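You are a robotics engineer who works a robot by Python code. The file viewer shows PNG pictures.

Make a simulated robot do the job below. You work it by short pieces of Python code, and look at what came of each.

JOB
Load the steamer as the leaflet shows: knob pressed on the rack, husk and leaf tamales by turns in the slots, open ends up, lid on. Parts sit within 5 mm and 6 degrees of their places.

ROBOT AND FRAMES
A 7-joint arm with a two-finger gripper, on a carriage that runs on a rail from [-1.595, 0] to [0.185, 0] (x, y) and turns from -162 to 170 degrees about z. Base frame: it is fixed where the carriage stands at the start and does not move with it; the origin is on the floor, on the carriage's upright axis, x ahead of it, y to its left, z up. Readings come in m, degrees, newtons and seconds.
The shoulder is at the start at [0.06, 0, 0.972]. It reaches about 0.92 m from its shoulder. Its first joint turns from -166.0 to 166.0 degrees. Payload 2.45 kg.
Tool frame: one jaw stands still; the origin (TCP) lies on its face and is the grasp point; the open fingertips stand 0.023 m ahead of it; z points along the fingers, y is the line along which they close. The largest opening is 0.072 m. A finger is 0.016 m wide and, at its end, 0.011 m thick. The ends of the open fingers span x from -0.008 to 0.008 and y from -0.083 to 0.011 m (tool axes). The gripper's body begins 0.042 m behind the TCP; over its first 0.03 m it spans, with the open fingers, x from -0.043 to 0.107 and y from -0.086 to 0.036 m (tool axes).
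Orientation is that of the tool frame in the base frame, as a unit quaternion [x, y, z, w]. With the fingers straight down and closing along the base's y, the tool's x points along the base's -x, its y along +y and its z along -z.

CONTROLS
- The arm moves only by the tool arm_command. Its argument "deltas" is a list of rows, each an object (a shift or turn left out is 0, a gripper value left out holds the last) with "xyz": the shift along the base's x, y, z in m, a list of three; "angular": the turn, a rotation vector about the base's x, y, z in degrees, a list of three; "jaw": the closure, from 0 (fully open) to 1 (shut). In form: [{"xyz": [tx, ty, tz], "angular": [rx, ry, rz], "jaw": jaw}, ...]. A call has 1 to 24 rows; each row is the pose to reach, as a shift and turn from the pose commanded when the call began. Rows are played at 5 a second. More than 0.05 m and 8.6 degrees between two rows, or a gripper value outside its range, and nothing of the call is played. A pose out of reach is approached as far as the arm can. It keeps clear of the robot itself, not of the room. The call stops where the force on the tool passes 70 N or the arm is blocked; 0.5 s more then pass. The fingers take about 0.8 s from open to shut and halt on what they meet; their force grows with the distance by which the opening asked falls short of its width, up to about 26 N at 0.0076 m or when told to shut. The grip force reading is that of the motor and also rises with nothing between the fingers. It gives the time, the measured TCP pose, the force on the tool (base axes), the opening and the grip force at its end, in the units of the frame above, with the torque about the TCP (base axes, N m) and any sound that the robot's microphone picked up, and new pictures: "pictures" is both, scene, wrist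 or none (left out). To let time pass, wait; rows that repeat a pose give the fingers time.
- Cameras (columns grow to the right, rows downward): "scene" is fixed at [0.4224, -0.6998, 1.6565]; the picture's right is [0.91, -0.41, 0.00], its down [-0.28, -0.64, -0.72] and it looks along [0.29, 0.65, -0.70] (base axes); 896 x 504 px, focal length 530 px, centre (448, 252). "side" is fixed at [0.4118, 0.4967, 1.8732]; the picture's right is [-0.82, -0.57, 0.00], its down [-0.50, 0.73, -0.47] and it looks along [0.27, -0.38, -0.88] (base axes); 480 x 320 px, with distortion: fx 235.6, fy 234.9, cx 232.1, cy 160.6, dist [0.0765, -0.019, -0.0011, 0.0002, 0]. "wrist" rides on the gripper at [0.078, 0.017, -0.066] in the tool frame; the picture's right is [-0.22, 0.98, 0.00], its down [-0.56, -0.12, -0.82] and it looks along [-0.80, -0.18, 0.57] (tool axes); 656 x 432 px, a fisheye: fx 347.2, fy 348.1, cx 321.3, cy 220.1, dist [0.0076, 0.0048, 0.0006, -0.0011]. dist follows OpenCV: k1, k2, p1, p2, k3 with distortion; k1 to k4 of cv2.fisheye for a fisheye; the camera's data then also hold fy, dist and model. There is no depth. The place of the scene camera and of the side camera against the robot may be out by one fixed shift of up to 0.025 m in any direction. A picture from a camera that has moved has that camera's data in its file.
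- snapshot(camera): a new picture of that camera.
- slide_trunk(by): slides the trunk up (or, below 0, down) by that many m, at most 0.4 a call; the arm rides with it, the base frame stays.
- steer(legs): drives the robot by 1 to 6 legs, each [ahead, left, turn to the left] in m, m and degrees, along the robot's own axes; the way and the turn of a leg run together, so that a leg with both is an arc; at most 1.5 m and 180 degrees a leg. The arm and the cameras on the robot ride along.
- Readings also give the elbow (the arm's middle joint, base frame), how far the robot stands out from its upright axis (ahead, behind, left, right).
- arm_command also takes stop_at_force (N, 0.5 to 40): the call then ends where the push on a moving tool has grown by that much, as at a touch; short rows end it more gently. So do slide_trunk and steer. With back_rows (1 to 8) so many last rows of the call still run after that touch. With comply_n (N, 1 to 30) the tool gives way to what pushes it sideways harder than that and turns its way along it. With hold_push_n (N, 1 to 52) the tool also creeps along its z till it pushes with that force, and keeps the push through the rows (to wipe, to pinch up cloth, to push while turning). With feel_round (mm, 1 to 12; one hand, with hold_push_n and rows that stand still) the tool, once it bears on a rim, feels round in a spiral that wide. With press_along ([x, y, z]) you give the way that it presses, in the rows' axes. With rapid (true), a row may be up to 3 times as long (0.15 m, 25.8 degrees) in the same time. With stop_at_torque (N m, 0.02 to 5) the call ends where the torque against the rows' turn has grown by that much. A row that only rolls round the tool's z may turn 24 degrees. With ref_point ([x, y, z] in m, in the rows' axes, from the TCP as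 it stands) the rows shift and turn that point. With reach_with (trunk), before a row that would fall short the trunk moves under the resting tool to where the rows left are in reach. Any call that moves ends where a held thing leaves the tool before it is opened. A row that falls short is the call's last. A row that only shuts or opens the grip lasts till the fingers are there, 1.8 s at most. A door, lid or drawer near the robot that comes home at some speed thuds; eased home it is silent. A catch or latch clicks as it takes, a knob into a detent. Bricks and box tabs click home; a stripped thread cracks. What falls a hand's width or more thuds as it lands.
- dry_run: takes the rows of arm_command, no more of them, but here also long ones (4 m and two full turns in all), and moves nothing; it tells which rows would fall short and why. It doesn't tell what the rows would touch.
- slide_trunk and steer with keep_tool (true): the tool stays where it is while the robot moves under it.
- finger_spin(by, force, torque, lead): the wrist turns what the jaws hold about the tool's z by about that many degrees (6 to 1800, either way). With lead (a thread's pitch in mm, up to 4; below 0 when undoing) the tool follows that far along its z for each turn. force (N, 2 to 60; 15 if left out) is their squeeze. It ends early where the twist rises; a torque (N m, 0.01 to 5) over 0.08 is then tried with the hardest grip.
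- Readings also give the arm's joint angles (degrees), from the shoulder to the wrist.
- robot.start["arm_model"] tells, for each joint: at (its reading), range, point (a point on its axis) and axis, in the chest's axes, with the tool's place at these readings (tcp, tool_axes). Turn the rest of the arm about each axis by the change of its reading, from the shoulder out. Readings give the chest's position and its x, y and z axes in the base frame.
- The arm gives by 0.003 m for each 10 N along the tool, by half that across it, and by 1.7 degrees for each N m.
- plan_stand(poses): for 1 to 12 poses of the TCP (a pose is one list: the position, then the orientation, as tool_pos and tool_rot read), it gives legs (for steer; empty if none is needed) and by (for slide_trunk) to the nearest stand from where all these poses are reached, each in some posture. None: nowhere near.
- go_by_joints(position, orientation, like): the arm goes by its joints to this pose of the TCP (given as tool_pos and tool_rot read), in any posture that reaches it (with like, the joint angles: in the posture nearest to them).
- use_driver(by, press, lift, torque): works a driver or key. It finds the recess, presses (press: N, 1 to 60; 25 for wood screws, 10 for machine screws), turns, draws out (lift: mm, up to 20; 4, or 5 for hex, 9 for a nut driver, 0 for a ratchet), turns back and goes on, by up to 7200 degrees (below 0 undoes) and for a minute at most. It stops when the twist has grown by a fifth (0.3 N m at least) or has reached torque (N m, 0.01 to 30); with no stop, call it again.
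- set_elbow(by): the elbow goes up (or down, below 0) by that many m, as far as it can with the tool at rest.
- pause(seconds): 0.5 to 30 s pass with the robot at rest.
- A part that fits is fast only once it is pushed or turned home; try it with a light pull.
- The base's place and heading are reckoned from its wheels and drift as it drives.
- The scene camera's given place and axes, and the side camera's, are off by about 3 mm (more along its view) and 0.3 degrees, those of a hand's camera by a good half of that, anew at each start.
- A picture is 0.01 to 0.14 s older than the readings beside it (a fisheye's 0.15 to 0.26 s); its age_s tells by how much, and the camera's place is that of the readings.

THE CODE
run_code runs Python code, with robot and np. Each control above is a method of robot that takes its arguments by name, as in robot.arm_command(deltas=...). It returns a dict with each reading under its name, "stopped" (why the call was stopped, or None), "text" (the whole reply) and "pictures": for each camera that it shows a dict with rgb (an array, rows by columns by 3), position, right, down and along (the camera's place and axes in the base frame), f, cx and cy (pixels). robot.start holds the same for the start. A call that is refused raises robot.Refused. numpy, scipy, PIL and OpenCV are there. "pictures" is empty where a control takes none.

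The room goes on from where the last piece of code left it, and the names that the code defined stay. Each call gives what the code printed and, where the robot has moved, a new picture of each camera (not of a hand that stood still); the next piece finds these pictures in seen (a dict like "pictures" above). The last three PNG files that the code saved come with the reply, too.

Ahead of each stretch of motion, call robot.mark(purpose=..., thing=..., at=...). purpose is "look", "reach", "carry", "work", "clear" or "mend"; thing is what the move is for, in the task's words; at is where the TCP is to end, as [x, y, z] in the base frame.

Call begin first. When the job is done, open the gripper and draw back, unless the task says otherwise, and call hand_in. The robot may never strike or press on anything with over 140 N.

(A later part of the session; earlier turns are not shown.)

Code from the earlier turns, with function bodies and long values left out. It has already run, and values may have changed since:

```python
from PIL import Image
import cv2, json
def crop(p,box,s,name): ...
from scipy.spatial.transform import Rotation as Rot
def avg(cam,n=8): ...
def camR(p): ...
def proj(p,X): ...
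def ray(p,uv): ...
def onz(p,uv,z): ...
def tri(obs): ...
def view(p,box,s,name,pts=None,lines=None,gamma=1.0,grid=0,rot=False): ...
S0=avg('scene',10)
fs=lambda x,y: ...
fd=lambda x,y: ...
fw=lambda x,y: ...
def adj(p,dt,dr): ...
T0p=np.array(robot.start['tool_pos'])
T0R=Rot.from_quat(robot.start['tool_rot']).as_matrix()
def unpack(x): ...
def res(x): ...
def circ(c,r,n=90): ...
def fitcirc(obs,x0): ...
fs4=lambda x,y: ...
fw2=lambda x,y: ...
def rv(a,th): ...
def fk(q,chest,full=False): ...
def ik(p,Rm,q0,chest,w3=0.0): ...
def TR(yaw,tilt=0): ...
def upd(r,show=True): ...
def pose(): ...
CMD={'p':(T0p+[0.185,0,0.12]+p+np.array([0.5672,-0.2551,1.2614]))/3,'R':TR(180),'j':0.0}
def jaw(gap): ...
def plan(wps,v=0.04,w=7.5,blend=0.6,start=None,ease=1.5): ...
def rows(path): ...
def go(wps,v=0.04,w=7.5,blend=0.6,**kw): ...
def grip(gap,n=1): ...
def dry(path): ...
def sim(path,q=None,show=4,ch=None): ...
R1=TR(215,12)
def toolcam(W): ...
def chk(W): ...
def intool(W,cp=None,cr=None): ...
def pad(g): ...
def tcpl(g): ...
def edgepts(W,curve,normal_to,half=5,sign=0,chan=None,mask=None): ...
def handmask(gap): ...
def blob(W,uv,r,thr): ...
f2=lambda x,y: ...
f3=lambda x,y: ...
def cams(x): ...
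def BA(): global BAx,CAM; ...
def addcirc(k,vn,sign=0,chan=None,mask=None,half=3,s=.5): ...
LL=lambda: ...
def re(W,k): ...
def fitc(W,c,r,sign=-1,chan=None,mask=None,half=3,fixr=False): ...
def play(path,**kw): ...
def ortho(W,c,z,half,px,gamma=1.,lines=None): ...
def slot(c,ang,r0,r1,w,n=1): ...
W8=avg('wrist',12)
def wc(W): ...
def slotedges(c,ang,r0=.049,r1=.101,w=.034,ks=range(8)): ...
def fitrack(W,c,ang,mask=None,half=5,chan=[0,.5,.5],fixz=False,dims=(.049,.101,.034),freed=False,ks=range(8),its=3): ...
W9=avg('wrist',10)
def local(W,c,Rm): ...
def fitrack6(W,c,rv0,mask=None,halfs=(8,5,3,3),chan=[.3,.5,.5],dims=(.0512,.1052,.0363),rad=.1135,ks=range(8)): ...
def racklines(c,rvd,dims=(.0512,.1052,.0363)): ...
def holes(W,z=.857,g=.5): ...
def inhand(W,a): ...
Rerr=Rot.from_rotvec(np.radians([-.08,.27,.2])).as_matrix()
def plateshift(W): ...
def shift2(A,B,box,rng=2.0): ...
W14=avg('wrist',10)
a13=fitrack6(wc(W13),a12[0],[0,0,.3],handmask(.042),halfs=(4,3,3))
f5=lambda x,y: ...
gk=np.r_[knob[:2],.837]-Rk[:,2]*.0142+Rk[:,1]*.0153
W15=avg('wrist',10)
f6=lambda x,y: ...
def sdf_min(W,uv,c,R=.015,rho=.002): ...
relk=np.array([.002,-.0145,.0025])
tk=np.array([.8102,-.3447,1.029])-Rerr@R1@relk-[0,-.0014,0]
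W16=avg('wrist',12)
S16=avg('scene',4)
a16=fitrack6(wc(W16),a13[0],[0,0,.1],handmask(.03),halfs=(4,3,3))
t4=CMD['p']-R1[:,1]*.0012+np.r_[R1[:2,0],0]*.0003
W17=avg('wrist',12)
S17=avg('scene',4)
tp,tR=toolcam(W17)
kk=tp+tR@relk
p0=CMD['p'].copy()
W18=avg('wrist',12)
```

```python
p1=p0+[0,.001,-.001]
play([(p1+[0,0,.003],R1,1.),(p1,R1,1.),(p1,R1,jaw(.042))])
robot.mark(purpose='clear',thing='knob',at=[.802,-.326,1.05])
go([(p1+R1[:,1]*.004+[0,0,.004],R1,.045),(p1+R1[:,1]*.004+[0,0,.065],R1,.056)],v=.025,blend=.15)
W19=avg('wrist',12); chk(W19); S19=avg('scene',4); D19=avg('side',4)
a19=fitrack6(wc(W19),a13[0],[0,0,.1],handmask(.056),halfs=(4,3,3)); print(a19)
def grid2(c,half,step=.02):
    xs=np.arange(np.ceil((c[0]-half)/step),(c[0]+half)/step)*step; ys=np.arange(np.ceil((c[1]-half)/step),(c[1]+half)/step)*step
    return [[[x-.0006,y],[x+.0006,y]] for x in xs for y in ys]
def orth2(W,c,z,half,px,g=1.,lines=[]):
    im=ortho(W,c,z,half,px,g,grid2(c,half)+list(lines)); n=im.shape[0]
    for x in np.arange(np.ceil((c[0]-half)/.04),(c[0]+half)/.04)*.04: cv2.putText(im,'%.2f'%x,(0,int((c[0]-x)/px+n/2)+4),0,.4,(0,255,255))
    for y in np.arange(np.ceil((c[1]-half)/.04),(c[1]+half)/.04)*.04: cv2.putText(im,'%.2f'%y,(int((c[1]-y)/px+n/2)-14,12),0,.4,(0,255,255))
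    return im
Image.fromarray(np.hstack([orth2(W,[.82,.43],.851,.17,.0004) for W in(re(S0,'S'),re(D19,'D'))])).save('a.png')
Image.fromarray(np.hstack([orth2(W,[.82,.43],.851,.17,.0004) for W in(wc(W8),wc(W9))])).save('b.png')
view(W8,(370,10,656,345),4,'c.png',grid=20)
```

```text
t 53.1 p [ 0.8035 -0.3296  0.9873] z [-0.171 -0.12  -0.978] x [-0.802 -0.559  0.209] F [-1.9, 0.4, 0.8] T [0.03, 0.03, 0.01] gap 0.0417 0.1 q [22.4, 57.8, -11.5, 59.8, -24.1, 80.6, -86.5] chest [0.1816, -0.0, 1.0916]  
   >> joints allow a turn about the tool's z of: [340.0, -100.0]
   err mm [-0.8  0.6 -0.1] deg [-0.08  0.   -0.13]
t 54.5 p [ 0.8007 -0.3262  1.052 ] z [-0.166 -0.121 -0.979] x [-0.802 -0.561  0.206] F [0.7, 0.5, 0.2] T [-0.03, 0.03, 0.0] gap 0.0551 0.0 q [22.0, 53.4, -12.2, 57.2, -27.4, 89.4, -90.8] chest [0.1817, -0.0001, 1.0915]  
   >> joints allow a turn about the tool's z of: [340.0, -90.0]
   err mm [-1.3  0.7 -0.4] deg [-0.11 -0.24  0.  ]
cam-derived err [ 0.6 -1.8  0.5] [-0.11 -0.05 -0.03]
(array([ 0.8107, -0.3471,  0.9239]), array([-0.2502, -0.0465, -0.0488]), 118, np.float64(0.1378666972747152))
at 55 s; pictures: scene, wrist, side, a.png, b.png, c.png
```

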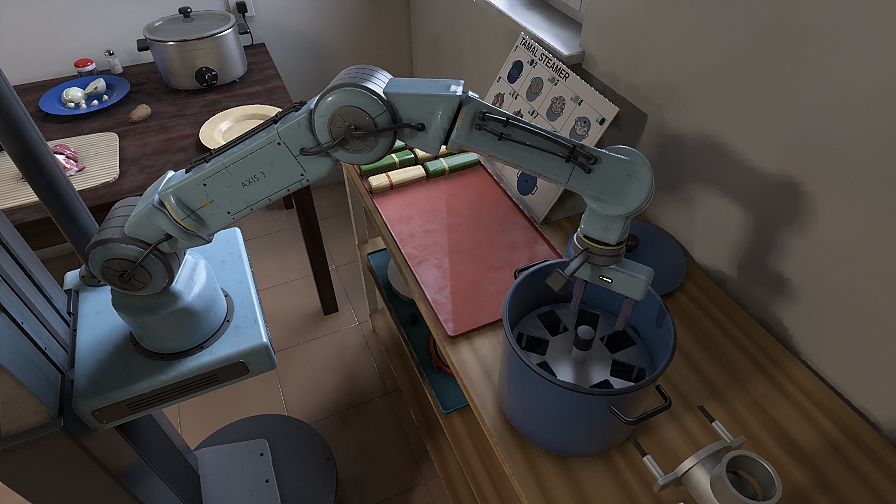

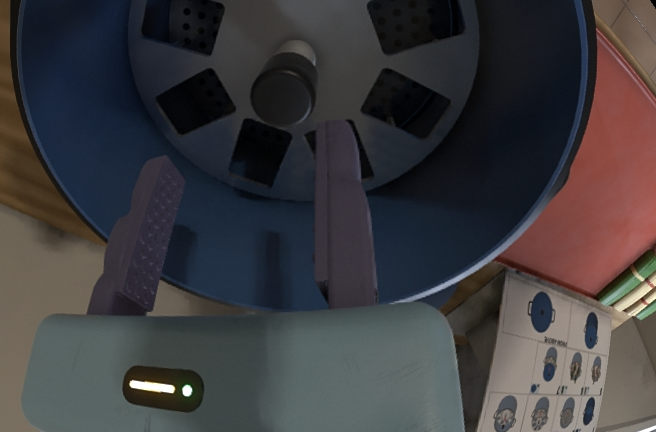

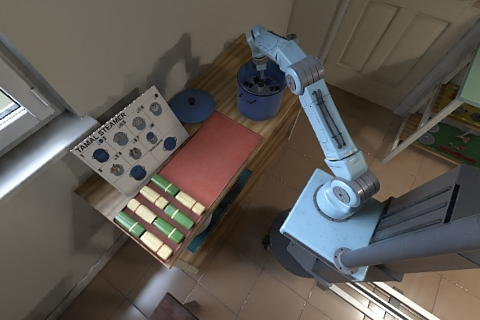

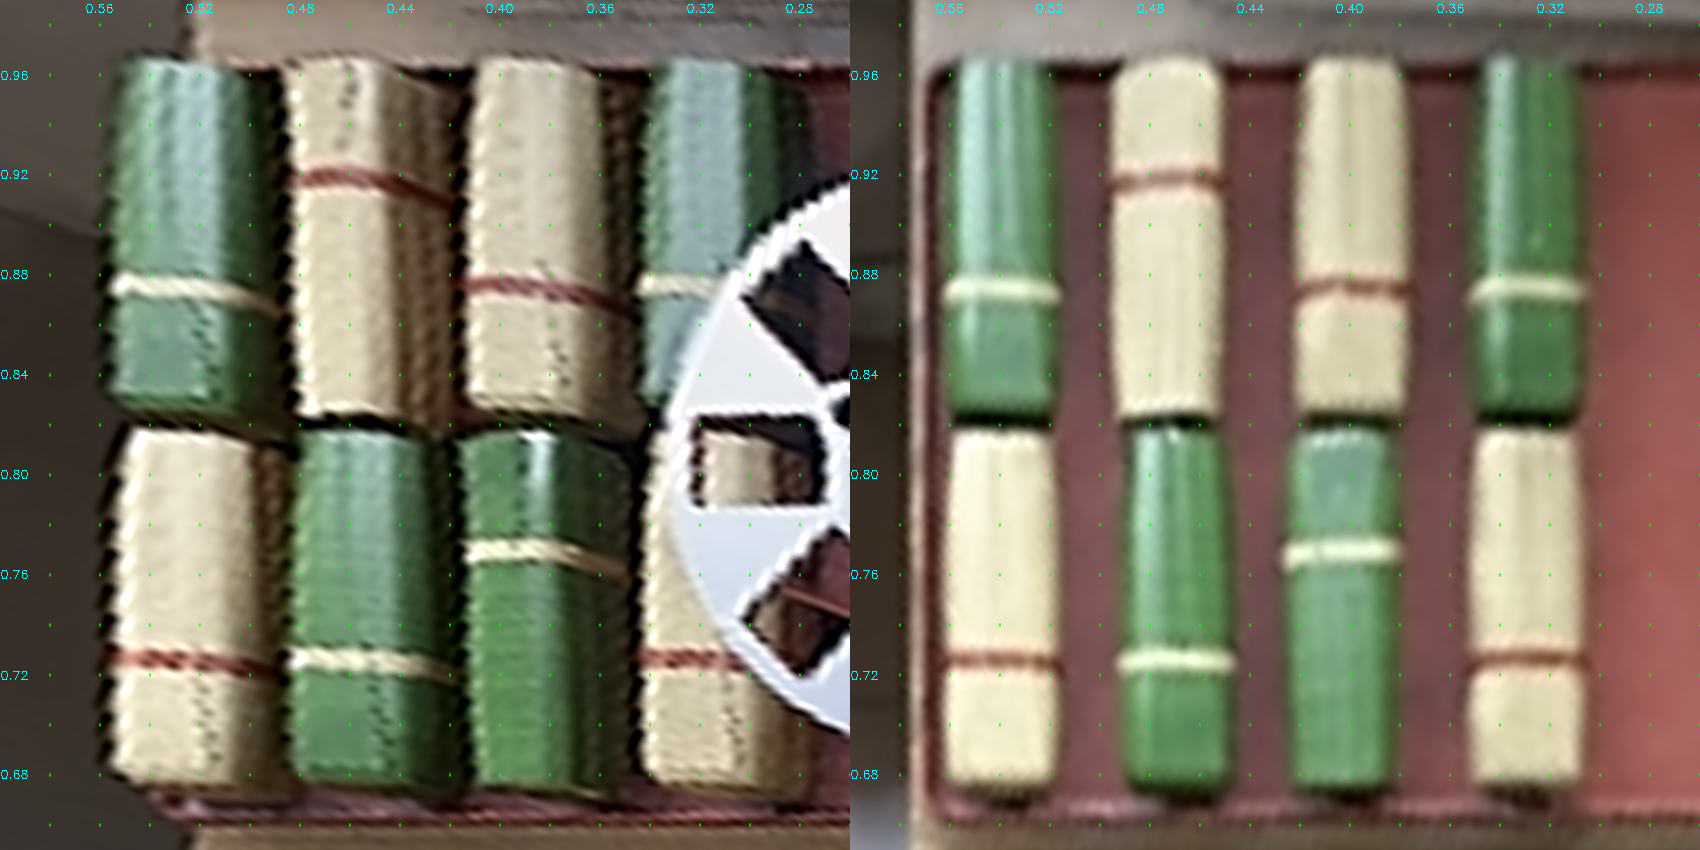

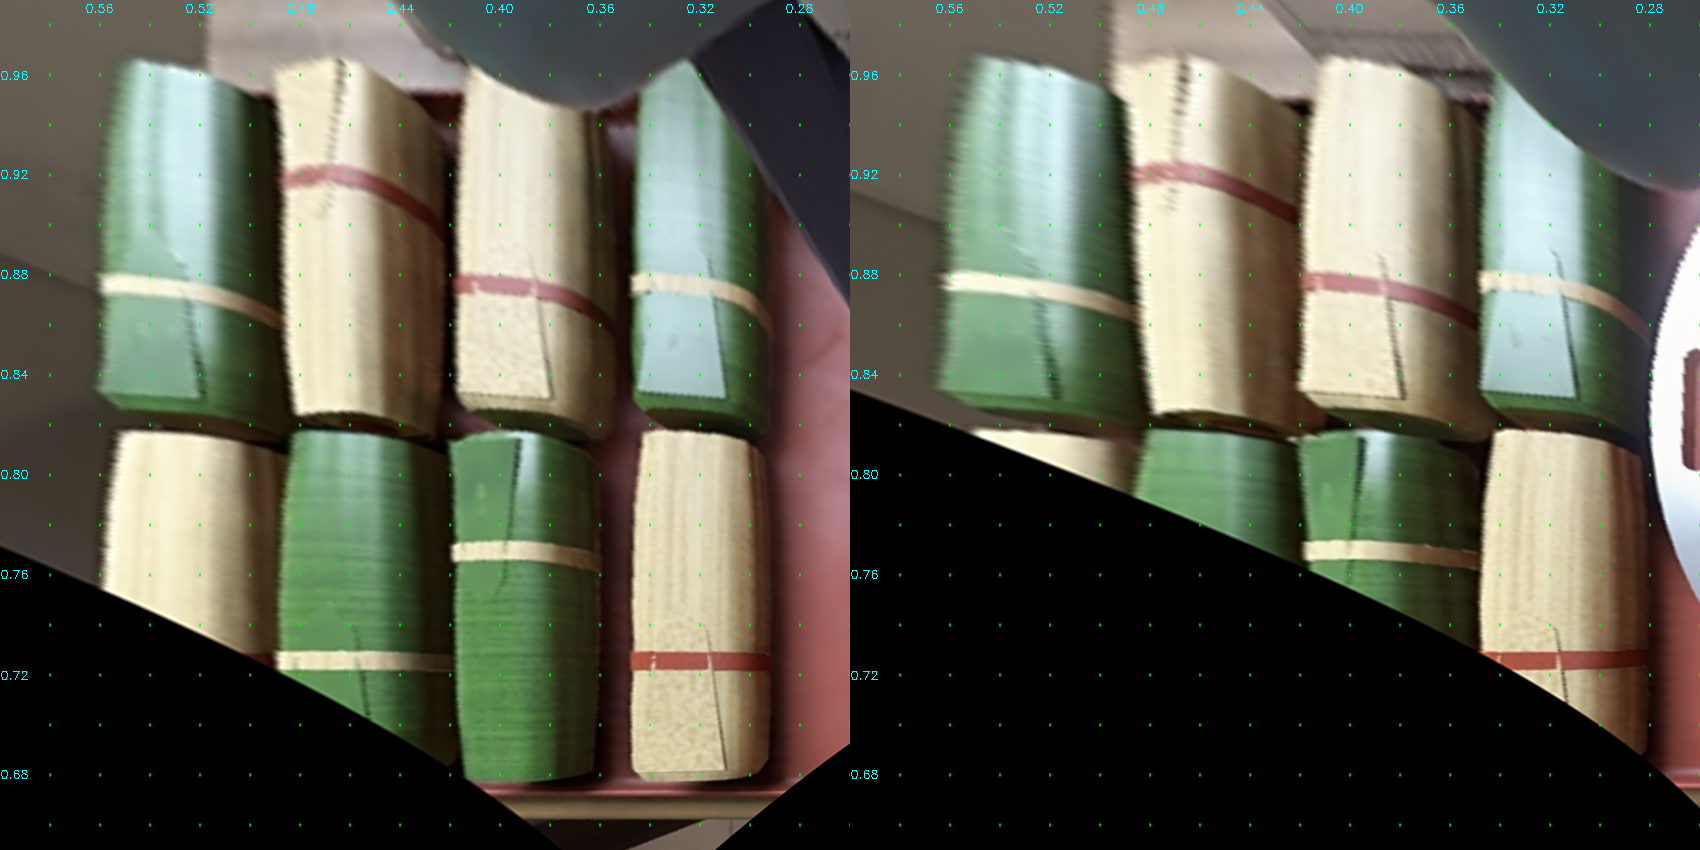

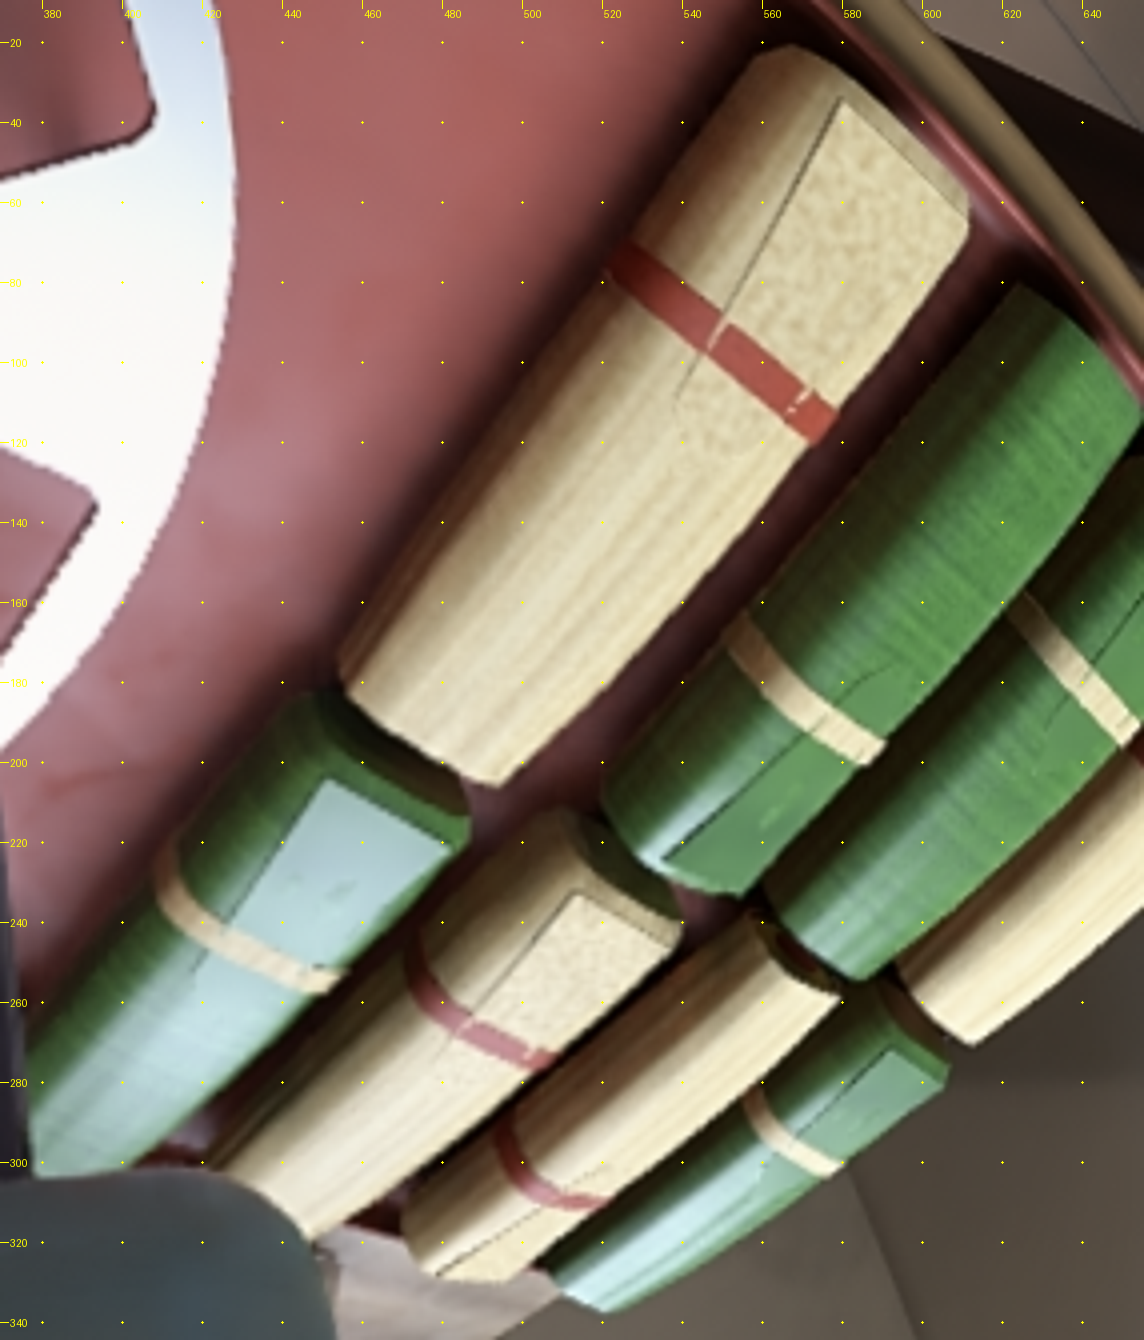

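```python
def fan(W,ys,c,half=.03,px=.0001,g=.6):
    n=int(2*half/px); a=(np.arange(n)-n/2+.5)*px; acc=0
    for y in ys:
        XX=np.stack(np.broadcast_arrays(c[0]+a[None,:],np.full((n,n),y),c[1]-a[:,None]),-1); uv=proj(W,XX).astype(np.float32)
        acc=acc+cv2.remap((255*(W['rgbf']/255)**g).astype(np.float32),uv[...,0],uv[...,1],cv2.INTER_CUBIC)
    im=(acc/len(ys)).clip(0,255).astype(np.uint8)
    for x in np.arange(c[0]-half,c[0]+half,.01):
        cv2.putText(im,'%.2f'%x,(int((x-c[0])/px+n/2)-14,12),0,.4,(0,255,255))
        for z in np.arange(c[1]-half,c[1]+half,.01):
            cv2.circle(im,(int((x-c[0])/px+n/2),int((c[1]-z)/px+n/2)),2,(0,255,0),-1); cv2.putText(im,'%.2f'%z,(0,int((c[1]-z)/px+n/2)),0,.4,(0,255,255))
    return im
Image.fromarray(np.hstack([fan(CAM['W0'],[-.12,-.1,-.08],[.66,.82]),fan(wc(W14),[-.04,-.03,-.02],[.66,.82]),fan(wc(W15),[-.04,-.03,-.02],[.66,.82])])).save('a.png')
def box(x0,x1,y0,y1,z0,z1):
    c=np.array([[x0,y0],[x1,y0],[x1,y1],[x0,y1],[x0,y0]])
    return [np.c_[c,[z]*5] for z in(z0,z1)]+[np.array([[*q,z0],[*q,z1]]) for q in c[:4]]
def handlines(p,Rm,g):
    B=box(-.008,.008,0,.011,0,.023)+box(-.008,.008,-g-.011,-g,0,.023)+box(-.01,.01,-g-.014,-g,-.042,0)+box(-.021,.021,-.086,.024,-.078,-.042)+[circ([0,0,-.08],.036),circ([0,0,-.11],.036)]
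    return [b@Rm.T+p for b in B]
view(CAM['S'],(130,230,330,400),6,'b.png',gamma=.7,lines=handlines(T0p+[0,-.001,0],T0R,.072))
view(re(S19,'S'),(530,220,680,350),8,'c.png',gamma=.7,lines=handlines(*toolcam(W19),.055))
```

```text
at 55 s; pictures: a.png, b.png, c.png
```

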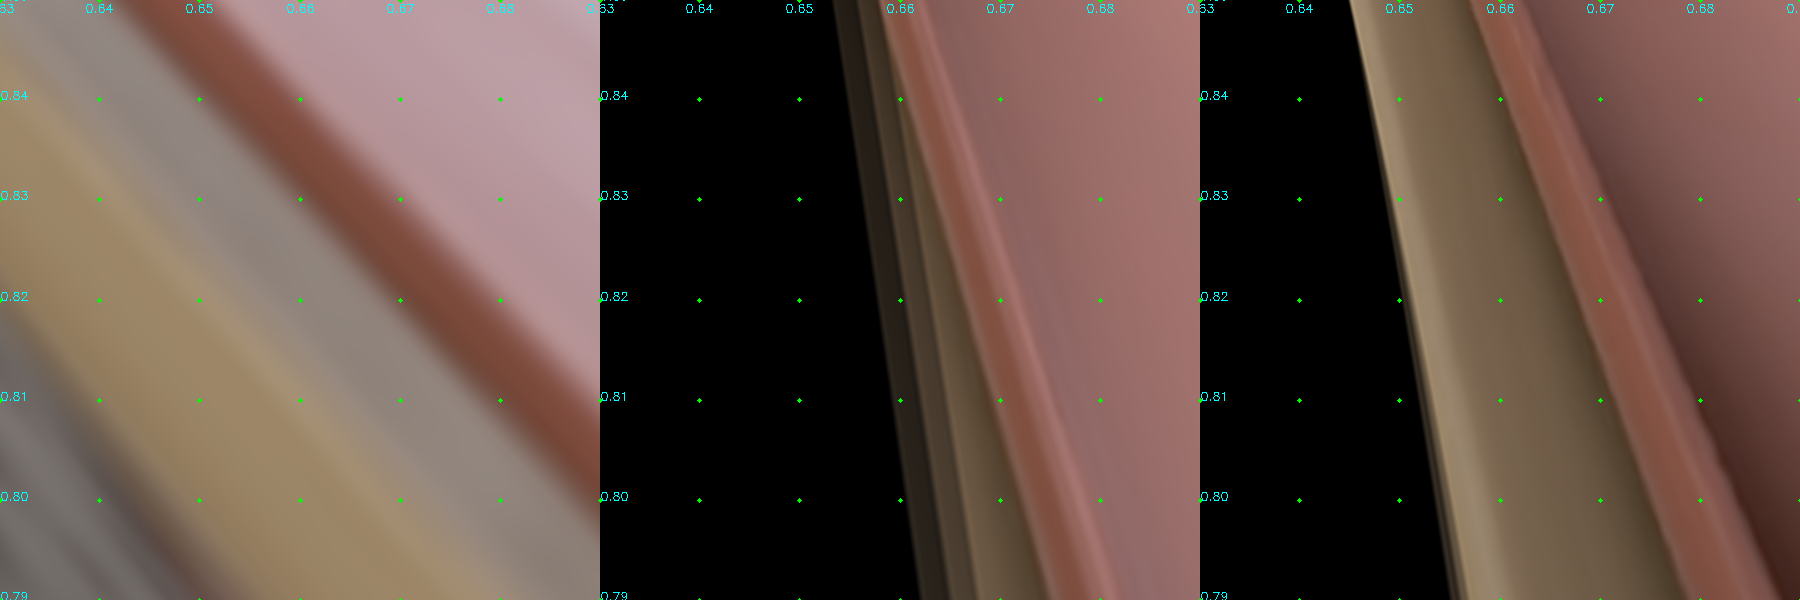

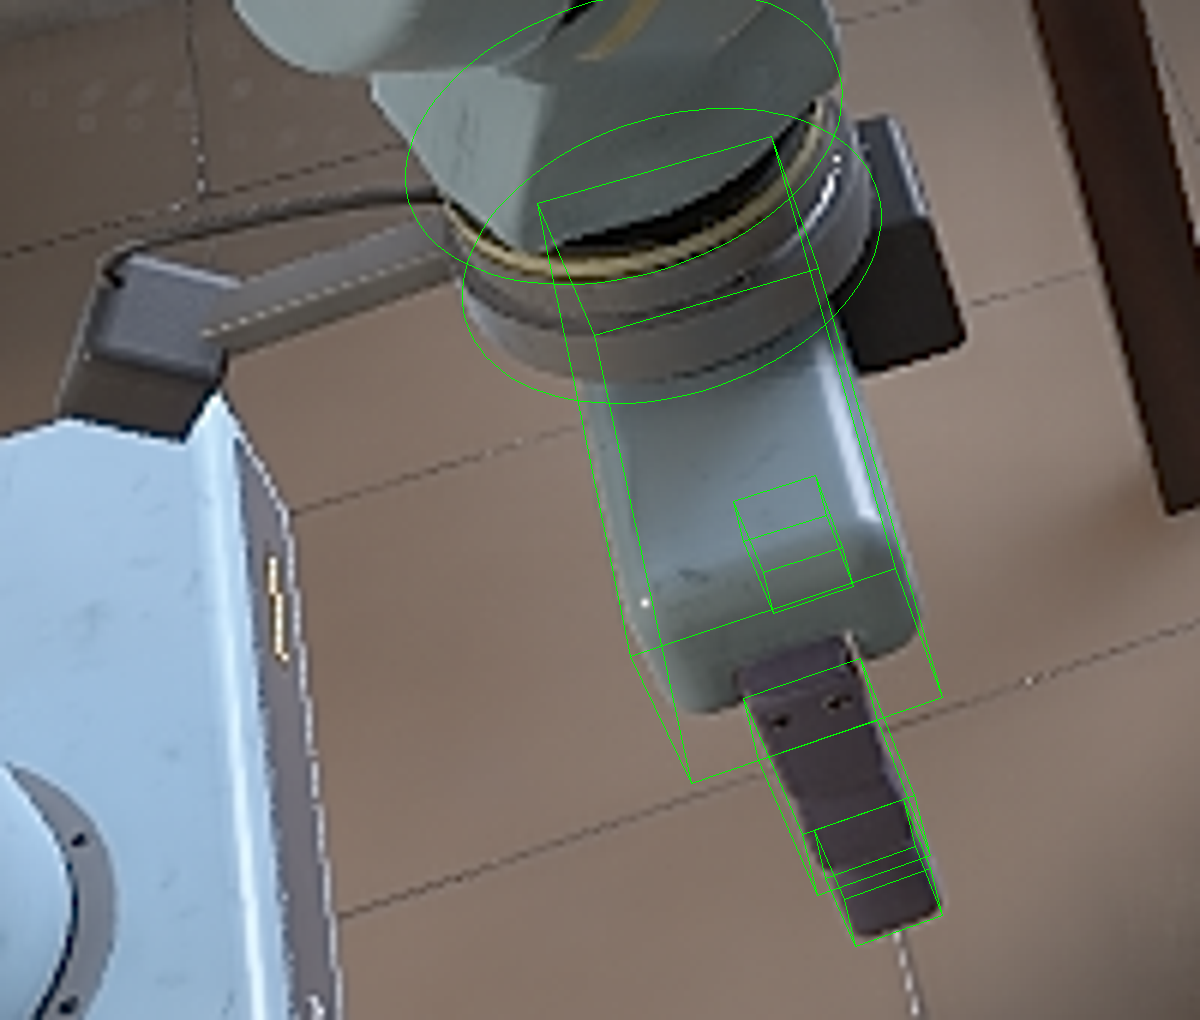

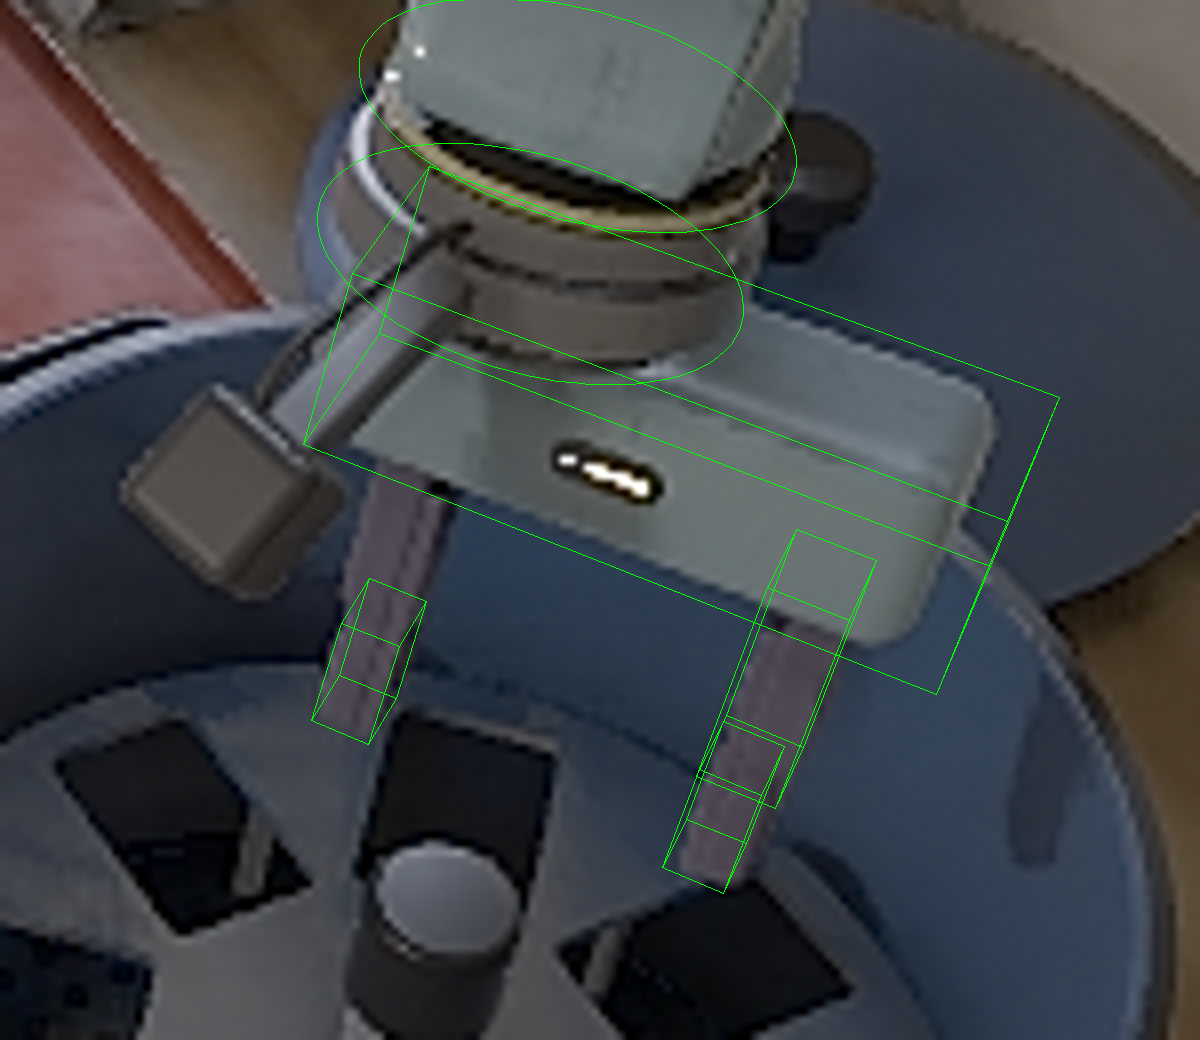

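```python
TL=.145; ZT=.838; RC=np.array([.8100,-.3450]); ZP=.858   # rack centre in commanded frame
TAM={'A':(.7465,.329),'B':(.8955,.329),'C':(.7465,.403),'D':(.8955,.399),'E':(.7465,.470),'F':(.8955,.473),'G':(.7465,.540),'H':(.8955,.540)}
def tcp(c,Rm,hw=.0228,zc=.012): return np.array(c,float)+Rm[:,1]*hw-Rm[:,2]*zc
def ss(t): t=np.clip(t,0,1); return t*t*(3-2*t)
def yawtilt(Rm):
    yaw=np.degrees(np.arctan2(Rm[1,1],Rm[0,1]))+90; yaw=(yaw-45)%360+45
    return yaw,np.degrees(np.arctan2(Rm[2,0],-Rm[2,2]))
def wp_reach(s,c,t1,yaw1=360,back=.05):
    y0,t0=yawtilt(s['R']); Rp=TR(yaw1,t1); pre=tcp([*c,.840],Rp,.0272)+[0,0,back*.8]-Rp[:,2]*back*.3; p0=s['p']; out=[]
    for u in np.linspace(0,1,13)[1:]:
        p=p0+(pre-p0)*u; p[0]-=.05*np.sin(np.pi*u); p[2]=p0[2]+(pre[2]-p0[2])*ss((u-.3)/.75)/ss(.7/.75)+.03*np.sin(np.pi*min(1,u/.5))
        out.append((p,TR(y0+(yaw1-y0)*u,t0+(t1-t0)*ss((u-.2)/.8)),.056))
    return out
def wp_turn(c,t1,cs,t2=None,yaw1=360,yaw2=180,lift=.06,zend=.840):
    out=[]; c=np.array([*c,.840]); cs=np.array([*cs,zend])
    out.append((tcp(c+[0,0,.04],TR(yaw1,t1)),TR(yaw1,t1)))
    for u in np.linspace(0,1,13)[1:]:
        p=c+(cs-c)*ss(min(1,u/.6+.12) if yaw1!=yaw2 else u); p[2]=cs[2]+np.interp(u,[0,.12,.6,1],[.04,lift,lift,.015]); Rm=TR(yaw1+(yaw2-yaw1)*u,t1); out.append((tcp(p,Rm),Rm))
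    out.append((tcp(cs,Rm),Rm)); return out
def wp_swing(cs,t1,xe,alpha,yaw=180,hw=.0222,zc=.841):
    out=[]; t2=-(90-alpha) if yaw==180 else 90-alpha; a=np.array([*cs,.840]); b=np.array([xe+.024,cs[1],zc])
    out.append((tcp(a+[0,0,.002],TR(yaw,t1),.027),TR(yaw,t1),.057))
    for u in np.linspace(0,1,11)[1:]:
        Rm=TR(yaw,t1+(t2-t1)*u); p=a+(b-a)*ss(u/.7)+[0,0,.003*(1-u)]; out.append((tcp(p,Rm,.027 if u<.95 else hw),Rm,.057))
    return out
def slotpose(th,inner,zb,lean=0,dr=0,dt=0,tl=0):
    """object frame = tool axes for alpha 0 (z along tamal to its closed end), origin at closed end; lean about slot plane"""
    a=np.radians(th); rh=np.array([np.cos(a),np.sin(a),0]); th_=np.array([-rh[1],rh[0],0])
    Ro=rv(rh,np.radians(tl))@rv(th_,-np.radians(lean))@TR(th+(-90 if inner else 90),0)
    c=np.r_[RC,max(.923,zb)]+rh*(.078+dr)+th_*dt
    return c+Ro[:,2]*(c[2]-zb)/-Ro[2,2],Ro
def o2t(po,Ro,G): Rm=Ro@G[1].T; return po-Rm@G[0],Rm
def wp_stand(po,Ro,G,th,inner,lean=0,zb=.945,yaw0=180):
    out=[]; piv=po+[0,0,-.015]
    for a in np.linspace(0,60,7)[1:]:
        Q=rv([0,1,0],np.radians(a)); p=piv+Q@(po-piv)+[0,0,.002*a/60]; out.append(o2t(p,Q@Ro,G))
    pe,Re=slotpose(th,inner,1.035,lean); ye=yawtilt(slotpose(th,inner,1.)[1])[0]; Ql=Rot.from_matrix(Re@TR(ye,0).T).as_rotvec(); p0=p.copy()
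    for u in np.linspace(0,1,15)[1:]:
        v=ss(u)**1.3; p=p0+(pe-p0)*v; p[0]-=.06*np.sin(np.pi*v); p[2]=p0[2]+(1.055-p0[2])*np.sin(np.pi/2*min(1,u/.6))-.02*ss((u-.85)/.15)
        Q=rv([0,1,0],np.radians(-30*(1-min(1,u/.3))))
        out.append(o2t(p,Rot.from_rotvec(Ql*v).as_matrix()@Q@TR(yaw0+(ye-yaw0)*ss((u-.15)/.8),0),G))
    out.append(o2t(*slotpose(th,inner,zb,lean*.75),G)); return out
def grasp_rel(p,Rm,xe,y,yaw=180):
    Ro=TR(yaw,-90 if yaw==180 else 90); po=np.array([xe+TL,y,ZT]); return (Rm.T@(po-p),Rm.T@Ro),po,Ro
def last(path): return dict(zip('pRj',path[-1]))
def cycle(s,name,t1,th,inner,alpha,lean,ys=.17,dx=0,flip=True):
    c=np.array(TAM[name])+[dx,0]; xe=.6775; cs=[xe+TL/2+(-dx if flip else dx),ys]; yw=180 if flip else 360; segs=[]
    segs.append(plan(wp_reach(s,c,t1)+[(tcp([*c,.84],TR(0,t1)),)],start=s))
    segs.append(plan(wp_turn(c,t1,cs,yaw2=yw),start=last(segs[-1])))
    segs.append(plan(wp_swing(cs,t1,xe,alpha,yw),start=last(segs[-1])))
    G,po,Ro=grasp_rel(*segs[-1][-1][:2],xe,ys,yw)
    segs.append(plan(wp_stand(po,Ro,G,th,inner,lean,yaw0=yw)+[o2t(*slotpose(th,inner,ZP,lean*.25),G)],start=last(segs[-1])))
    l=last(segs[-1]); segs.append(plan([(l['p']+[0,0,.065],)],start=l)); return segs
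s=dict(CMD); q=None
for args in (('A',10,0,True,12,4),('D',38,270,True,5,5),('G',20,90,False,8,0),('F',45,180,False,8,0,.17,0,False)):
    print('=====',args)
    for sg in cycle(s,*args):
        o=sim(sg,q,show=0); q=o[-1,:7]; print(len(sg),'end',q.round(0),'min',o[:,3:7].min(0).round(0),'max',o[:,3:7].max(0).round(0),'err',o[:,7].max().round(1),'step',o[:,8].max().round(0))
    s=last(sg)
```

```text
===== ('A', 10, 0, True, 12, 4)
23 end [ -22.   57.   17.   92.  -52.   34. -121.] min [  61.  -52.   34. -123.] max [113. -27.  87. -91.] err 0.0 step 8.0
27 end [-27.  58. -12.  89.   6.  52.  -9.] min [  89.  -51.   35. -121.] max [103.   6.  54.  -9.] err 0.0 step 6.0
14 end [-53.  72. -18. 129.  69. -97.  55.] min [ 91.   7. -97.  -8.] max [130.  69.  49.  55.] err 0.0 step 14.0
32 end [  24.   61.   -5.   52.  -27.   72. -133.] min [  41.  -32.  -94. -144.] max [132.  65. 100.  53.] err 0.0 step 16.0
4 end [  24.   58.   -6.   47.  -29.   82. -139.] min [  47.  -29.   74. -139.] max [  51.  -27.   82. -134.] err 0.0 step 4.0
===== ('D', 38, 270, True, 5, 5)
22 end [ -39.   70.   -7.   65.  -55.   24. -105.] min [  50.  -55.   23. -138.] max [ 98. -29.  80. -97.] err 0.0 step 8.0
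27 end [-29.  73. -25.  64.  -2. 106. -35.] min [  64.  -55.   25. -106.] max [ 94.  -2. 108. -35.] err 0.0 step 6.0
19 end [-100.  118.  -75.  129.  164.   37.  -64.] min [  66.    0.   16. -100.] max [130. 164. 103. -27.] err 56.6 step 43.0
33 end [ 18.  74. -59.  41.  19. 103. -85.] min [ 18.   1.  41. -92.] max [132. 164. 132. -55.] err 44.0 step 15.0
4 end [ 21.  71. -60.  34.  12. 114. -87.] min [ 34.  12. 105. -87.] max [ 40.  18. 114. -85.] err 0.0 step 4.0
===== ('G', 20, 90, False, 8, 0)
28 end [ -60.   73.  -25.   57.   -0.   47. -146.] min [  40.   -1.   44. -146.] max [106.  13. 111. -90.] err 0.0 step 13.0
27 end [-48.  76. -57.  81.  32.  95. -49.] min [  57.   -1.   44. -146.] max [ 99.  32.  95. -49.] err 0.0 step 6.0
16 end [-100.  118.  -74.  129.  164.   41.  -67.] min [ 83.  35.  41. -78.] max [130. 164.  93. -49.] err 44.3 step 12.0
30 end [ -4.  68. -63.  68.  22.  97. -82.] min [ 54.  -1.  44. -87.] max [132. 164. 122. -54.] err 31.6 step 13.0
4 end [ -4.  63. -64.  64.  15. 104. -84.] min [ 64.  15.  98. -84.] max [ 68.  22. 104. -82.] err 0.0 step 3.0
===== ('F', 45, 180, False, 8, 0, 0.17, 0, False)
28 end [ -55.   82.  -38.   51.   -4.   25. -130.] min [  51.   -4.   25. -130.] max [ 87.  15. 103. -85.] err 0.0 step 5.0
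12 end [ -51.   62.  -36.  125.    7.  -45. -122.] min [  52.   -5.  -45. -132.] max [ 125.    7.   25. -122.] err 0.0 step 11.0
7 end [ -68.   86.  -38.  131.   66.  -88. -103.] min [ 126.   10.  -88. -121.] max [ 134.   66.  -48. -103.] err 0.0 step 12.0
31 end [  50.   48.   19.   82.  -28.   67. -139.] min [  70.  -48.  -86. -172.] max [ 136.   62.   95. -105.] err 0.0 step 17.0
4 end [  50.   43.   20.   79.  -29.   76. -143.] min [  79.  -29.   68. -143.] max [  82.  -28.   76. -139.] err 0.0 step 4.0
at 55 s; pictures: none, as the robot has not moved
```

```python
for ys in(-.07,):
  s=dict(CMD); q=None
  for args in (('A',10,0,True,12,4,ys),('D',35,270,True,5,5,ys),('G',15,90,False,8,0,ys),('F',42,180,False,8,0,ys,0,False)):
    print('=====',args)
    for sg in cycle(s,*args):
        o=sim(sg,q,show=0); q=o[-1,:7]; print(len(sg),'end',q.round(0),'min',o[:,3:7].min(0).round(0),'max',o[:,3:7].max(0).round(0),'err',o[:,7].max().round(1),'step',o[:,8].max().round(0))
    s=last(sg)
def drysegs(segs,ns):
    path=[]
    for sg,n in zip(segs,ns): path+=[sg[int(round(i))] for i in np.linspace(0,len(sg)-1,n+1)[1:]]
    print(robot.dry_run(deltas=rows(path))['text'])
for ys in(-.07,0.05,.17):
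    for args in (('A',10,0,True,12,4,ys),('D',35,270,True,5,5,ys),('H',46,315,True,5,7,ys)):
        print(args,end=' '); drysegs(cycle(dict(CMD),*args)[:4],(4,5,5,10))
```

```text
===== ('A', 10, 0, True, 12, 4, -0.07)
23 end [ -22.   57.   17.   92.  -52.   34. -121.] min [  61.  -52.   34. -123.] max [113. -27.  87. -91.] err 0.0 step 8.0
27 end [ -4.  55. -13.  97.   4.  46. -30.] min [  93.  -51.   27. -121.] max [113.   4.  47. -30.] err 0.0 step 5.0
14 end [  36.   77.   24.  138.   21. -122.    7.] min [  99.    6. -122.  -30.] max [140.  23.  43.   7.] err 0.0 step 15.0
31 end [  28.   61.    4.   52.  -36.   73. -130.] min [  41.  -40. -118. -142.] max [141.  22.  99.   7.] err 0.0 step 18.0
4 end [  27.   58.    3.   47.  -38.   83. -135.] min [  47.  -38.   74. -135.] max [  51.  -36.   83. -130.] err 0.0 step 4.0
===== ('D', 35, 270, True, 5, 5, -0.07)
22 end [ -32.   71.    6.   63.  -67.   33. -107.] min [  50.  -67.   32. -135.] max [ 97. -37.  81. -96.] err 0.0 step 8.0
28 end [ -3.  66. -14.  76. -17.  89. -38.] min [  63.  -67.   30. -108.] max [112. -17.  89. -38.] err 0.0 step 8.0
18 end [  37.   82.   25.  135.   19. -131.    9.] min [  78.  -15. -131.  -37.] max [140.  23.  85.   9.] err 0.0 step 15.0
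27 end [ 31.  66.  -9.  41. -23.  92. -64.] min [  17.  -38. -128.  -81.] max [141.  22. 127.   9.] err 0.0 step 18.0
4 end [ 31.  64. -11.  34. -27. 104. -70.] min [ 34. -27.  93. -70.] max [ 40. -23. 104. -64.] err 0.0 step 5.0
===== ('G', 15, 90, False, 8, 0, -0.07)
27 end [ -40.   74.   22.   52.  -59.   60. -125.] min [  40.  -59.   51. -126.] max [106. -24. 100. -69.] err 0.0 step 13.0
31 end [  1.  56.  -6.  93.  -9.  54. -23.] min [  53.  -59.   31. -126.] max [113.  -9.  61. -23.] err 0.0 step 9.0
15 end [  33.   78.   21.  136.   24. -131.   15.] min [  95.   -7. -131.  -23.] max [140.  25.  50.  15.] err 0.0 step 15.0
25 end [ 20.  53.  -5.  68. -21.  78. -46.] min [  54.  -33. -127.  -59.] max [141.  24. 108.  15.] err 0.0 step 18.0
4 end [ 19.  49.  -6.  64. -24.  88. -50.] min [ 64. -24.  79. -50.] max [ 68. -21.  88. -46.] err 0.0 step 4.0
===== ('F', 42, 180, False, 8, 0, -0.07, 0, False)
28 end [ -37.   78.   11.   49.  -80.   43. -104.] min [  49.  -80.   43. -104.] max [ 87. -25.  87. -51.] err 0.0 step 5.0
18 end [  64.   86.   68.  126. -164.   68. -114.] min [  50. -164.   27. -114.] max [128. -79.  68. -36.] err 2.4 step 23.0
7 end [  97.  118.   76.  130. -164.   35. -149.] min [ 127. -164.   35. -155.] max [ 132. -164.   70. -117.] err 115.9 step 27.0
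30 end [  75.   74.   81.   82.  -96.  100. -116.] min [  70. -164.   40. -172.] max [ 134.  -87.  120. -116.] err 109.2 step 19.0
4 end [  74.   69.   83.   79.  -93.  105. -121.] min [  79.  -95.  100. -121.] max [  82.  -93.  105. -117.] err 0.0 step 2.0
('A', 10, 0, True, 12, 4, -0.07) every row is in reach
('D', 35, 270, True, 5, 5, -0.07) every row is in reach
('H', 46, 315, True, 5, 7, -0.07) would fall short: row 4 (row 4: the arm is stretched; short by 0.006 m and 1.0 degrees; another posture of the arm reaches the last pose; with reach_with the robot looks for a place from which the rows are in reach)
('A', 10, 0, True, 12, 4, 0.05) every row is in reach
('D', 35, 270, True, 5, 5, 0.05) every row is in reach
('H', 46, 315, True, 5, 7, 0.05) would fall short: row 4 (row 4: the arm is stretched; short by 0.006 m and 1.0 degrees; another posture of the arm reaches the last pose; with reach_with the robot looks for a place from which the rows are in reach)
('A', 10, 0, True, 12, 4, 0.17) every row is in reach
('D', 35, 270, True, 5, 5, 0.17) every row is in reach
('H', 46, 315, True, 5, 7, 0.17) would fall short: row 4 (row 4: the arm is stretched; short by 0.006 m and 1.0 degrees; another posture of the arm reaches the last pose; with reach_with the robot looks for a place from which the rows are in reach)
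at 55 s; pictures: scene, wrist, side
```

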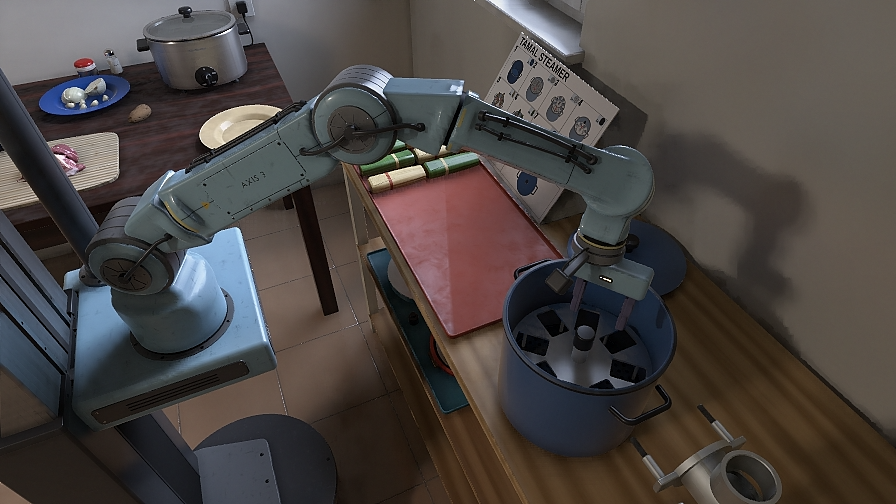

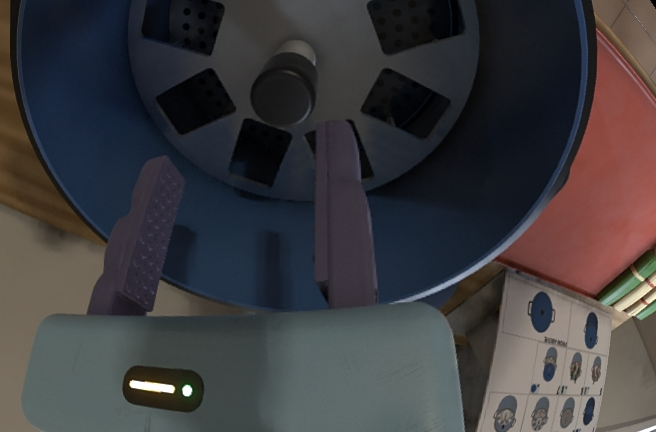

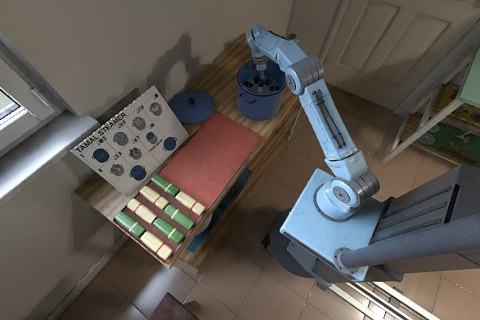

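```python
def tw(s):  # half width at distance s from closed end
    return np.interp(s,[0,.004,.012,.05,.09,.11,.13,.145],[.0195,.0218,.0225,.023,.0228,.0222,.021,.0195])
def tamlines(po,Ro,ring=True):
    s=np.linspace(0,TL,30); out=[]
    for sg in(-1,1): out.append(po-Ro[:,2]*s[:,None]+sg*Ro[:,1]*tw(s)[:,None])
    a=np.linspace(0,2*np.pi,50); se=lambda t:np.sign(t)*np.abs(t)**(2/3.)
    for k in(0,.0515,TL): out.append(po-Ro[:,2]*k+np.outer(se(np.cos(a)),Ro[:,1])*tw(k)+np.outer(se(np.sin(a)),Ro[:,0])*tw(k)*.652)
    return out
def lying(c,az):  # az: direction of closed end
    Ro=TR(az,90); return np.array([*c,ZT])+Ro[:,2]*TL/2,Ro
AZ=dict(A=180,B=180,C=0,D=180,E=180,F=0,G=180,H=180)
c=np.array(TAM['A']); t1=5
robot.mark(purpose='reach',thing='husk tamal',at=[float(a) for a in tcp([*c,.84],TR(0,t1))])
go(wp_reach(CMD,c,t1))
W=avg('wrist',8); chk(W); S=avg('scene',3); D=avg('side',3); WA1=W
TLs=sum([tamlines(*lying(TAM[k],AZ[k])) for k in 'AC'],[])
view(wc(W),(0,0,656,330),2,'a.png',lines=TLs)
view(re(S,'S'),(325,80,495,220),7,'b.png',lines=TLs+handlines(*toolcam(W),.056)[:12])
```

```text
t 59.2 p [0.7438 0.3008 0.9059] z [ 0.09  -0.004 -0.996] x [0.996 0.    0.09 ] F [-0.4, -0.3, 0.5] T [0.02, 0.02, -0.02] gap 0.0551 0.1 q [-17.3, 53.5, 23.4, 90.4, -47.1, 45.7, -133.2] chest [0.181, 0.0012, 1.0913]  
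   >> joints allow a turn about the tool's z of: [360.0, -50.0]
   err mm [-0.3 -1.  -1. ] deg [-0.23 -0.16 -0.01]
cam-derived err [ 2.8  1.9 -0.5] [-0.15 -0.25  0.16]
at 59 s; pictures: scene, wrist, side, a.png, b.png
```

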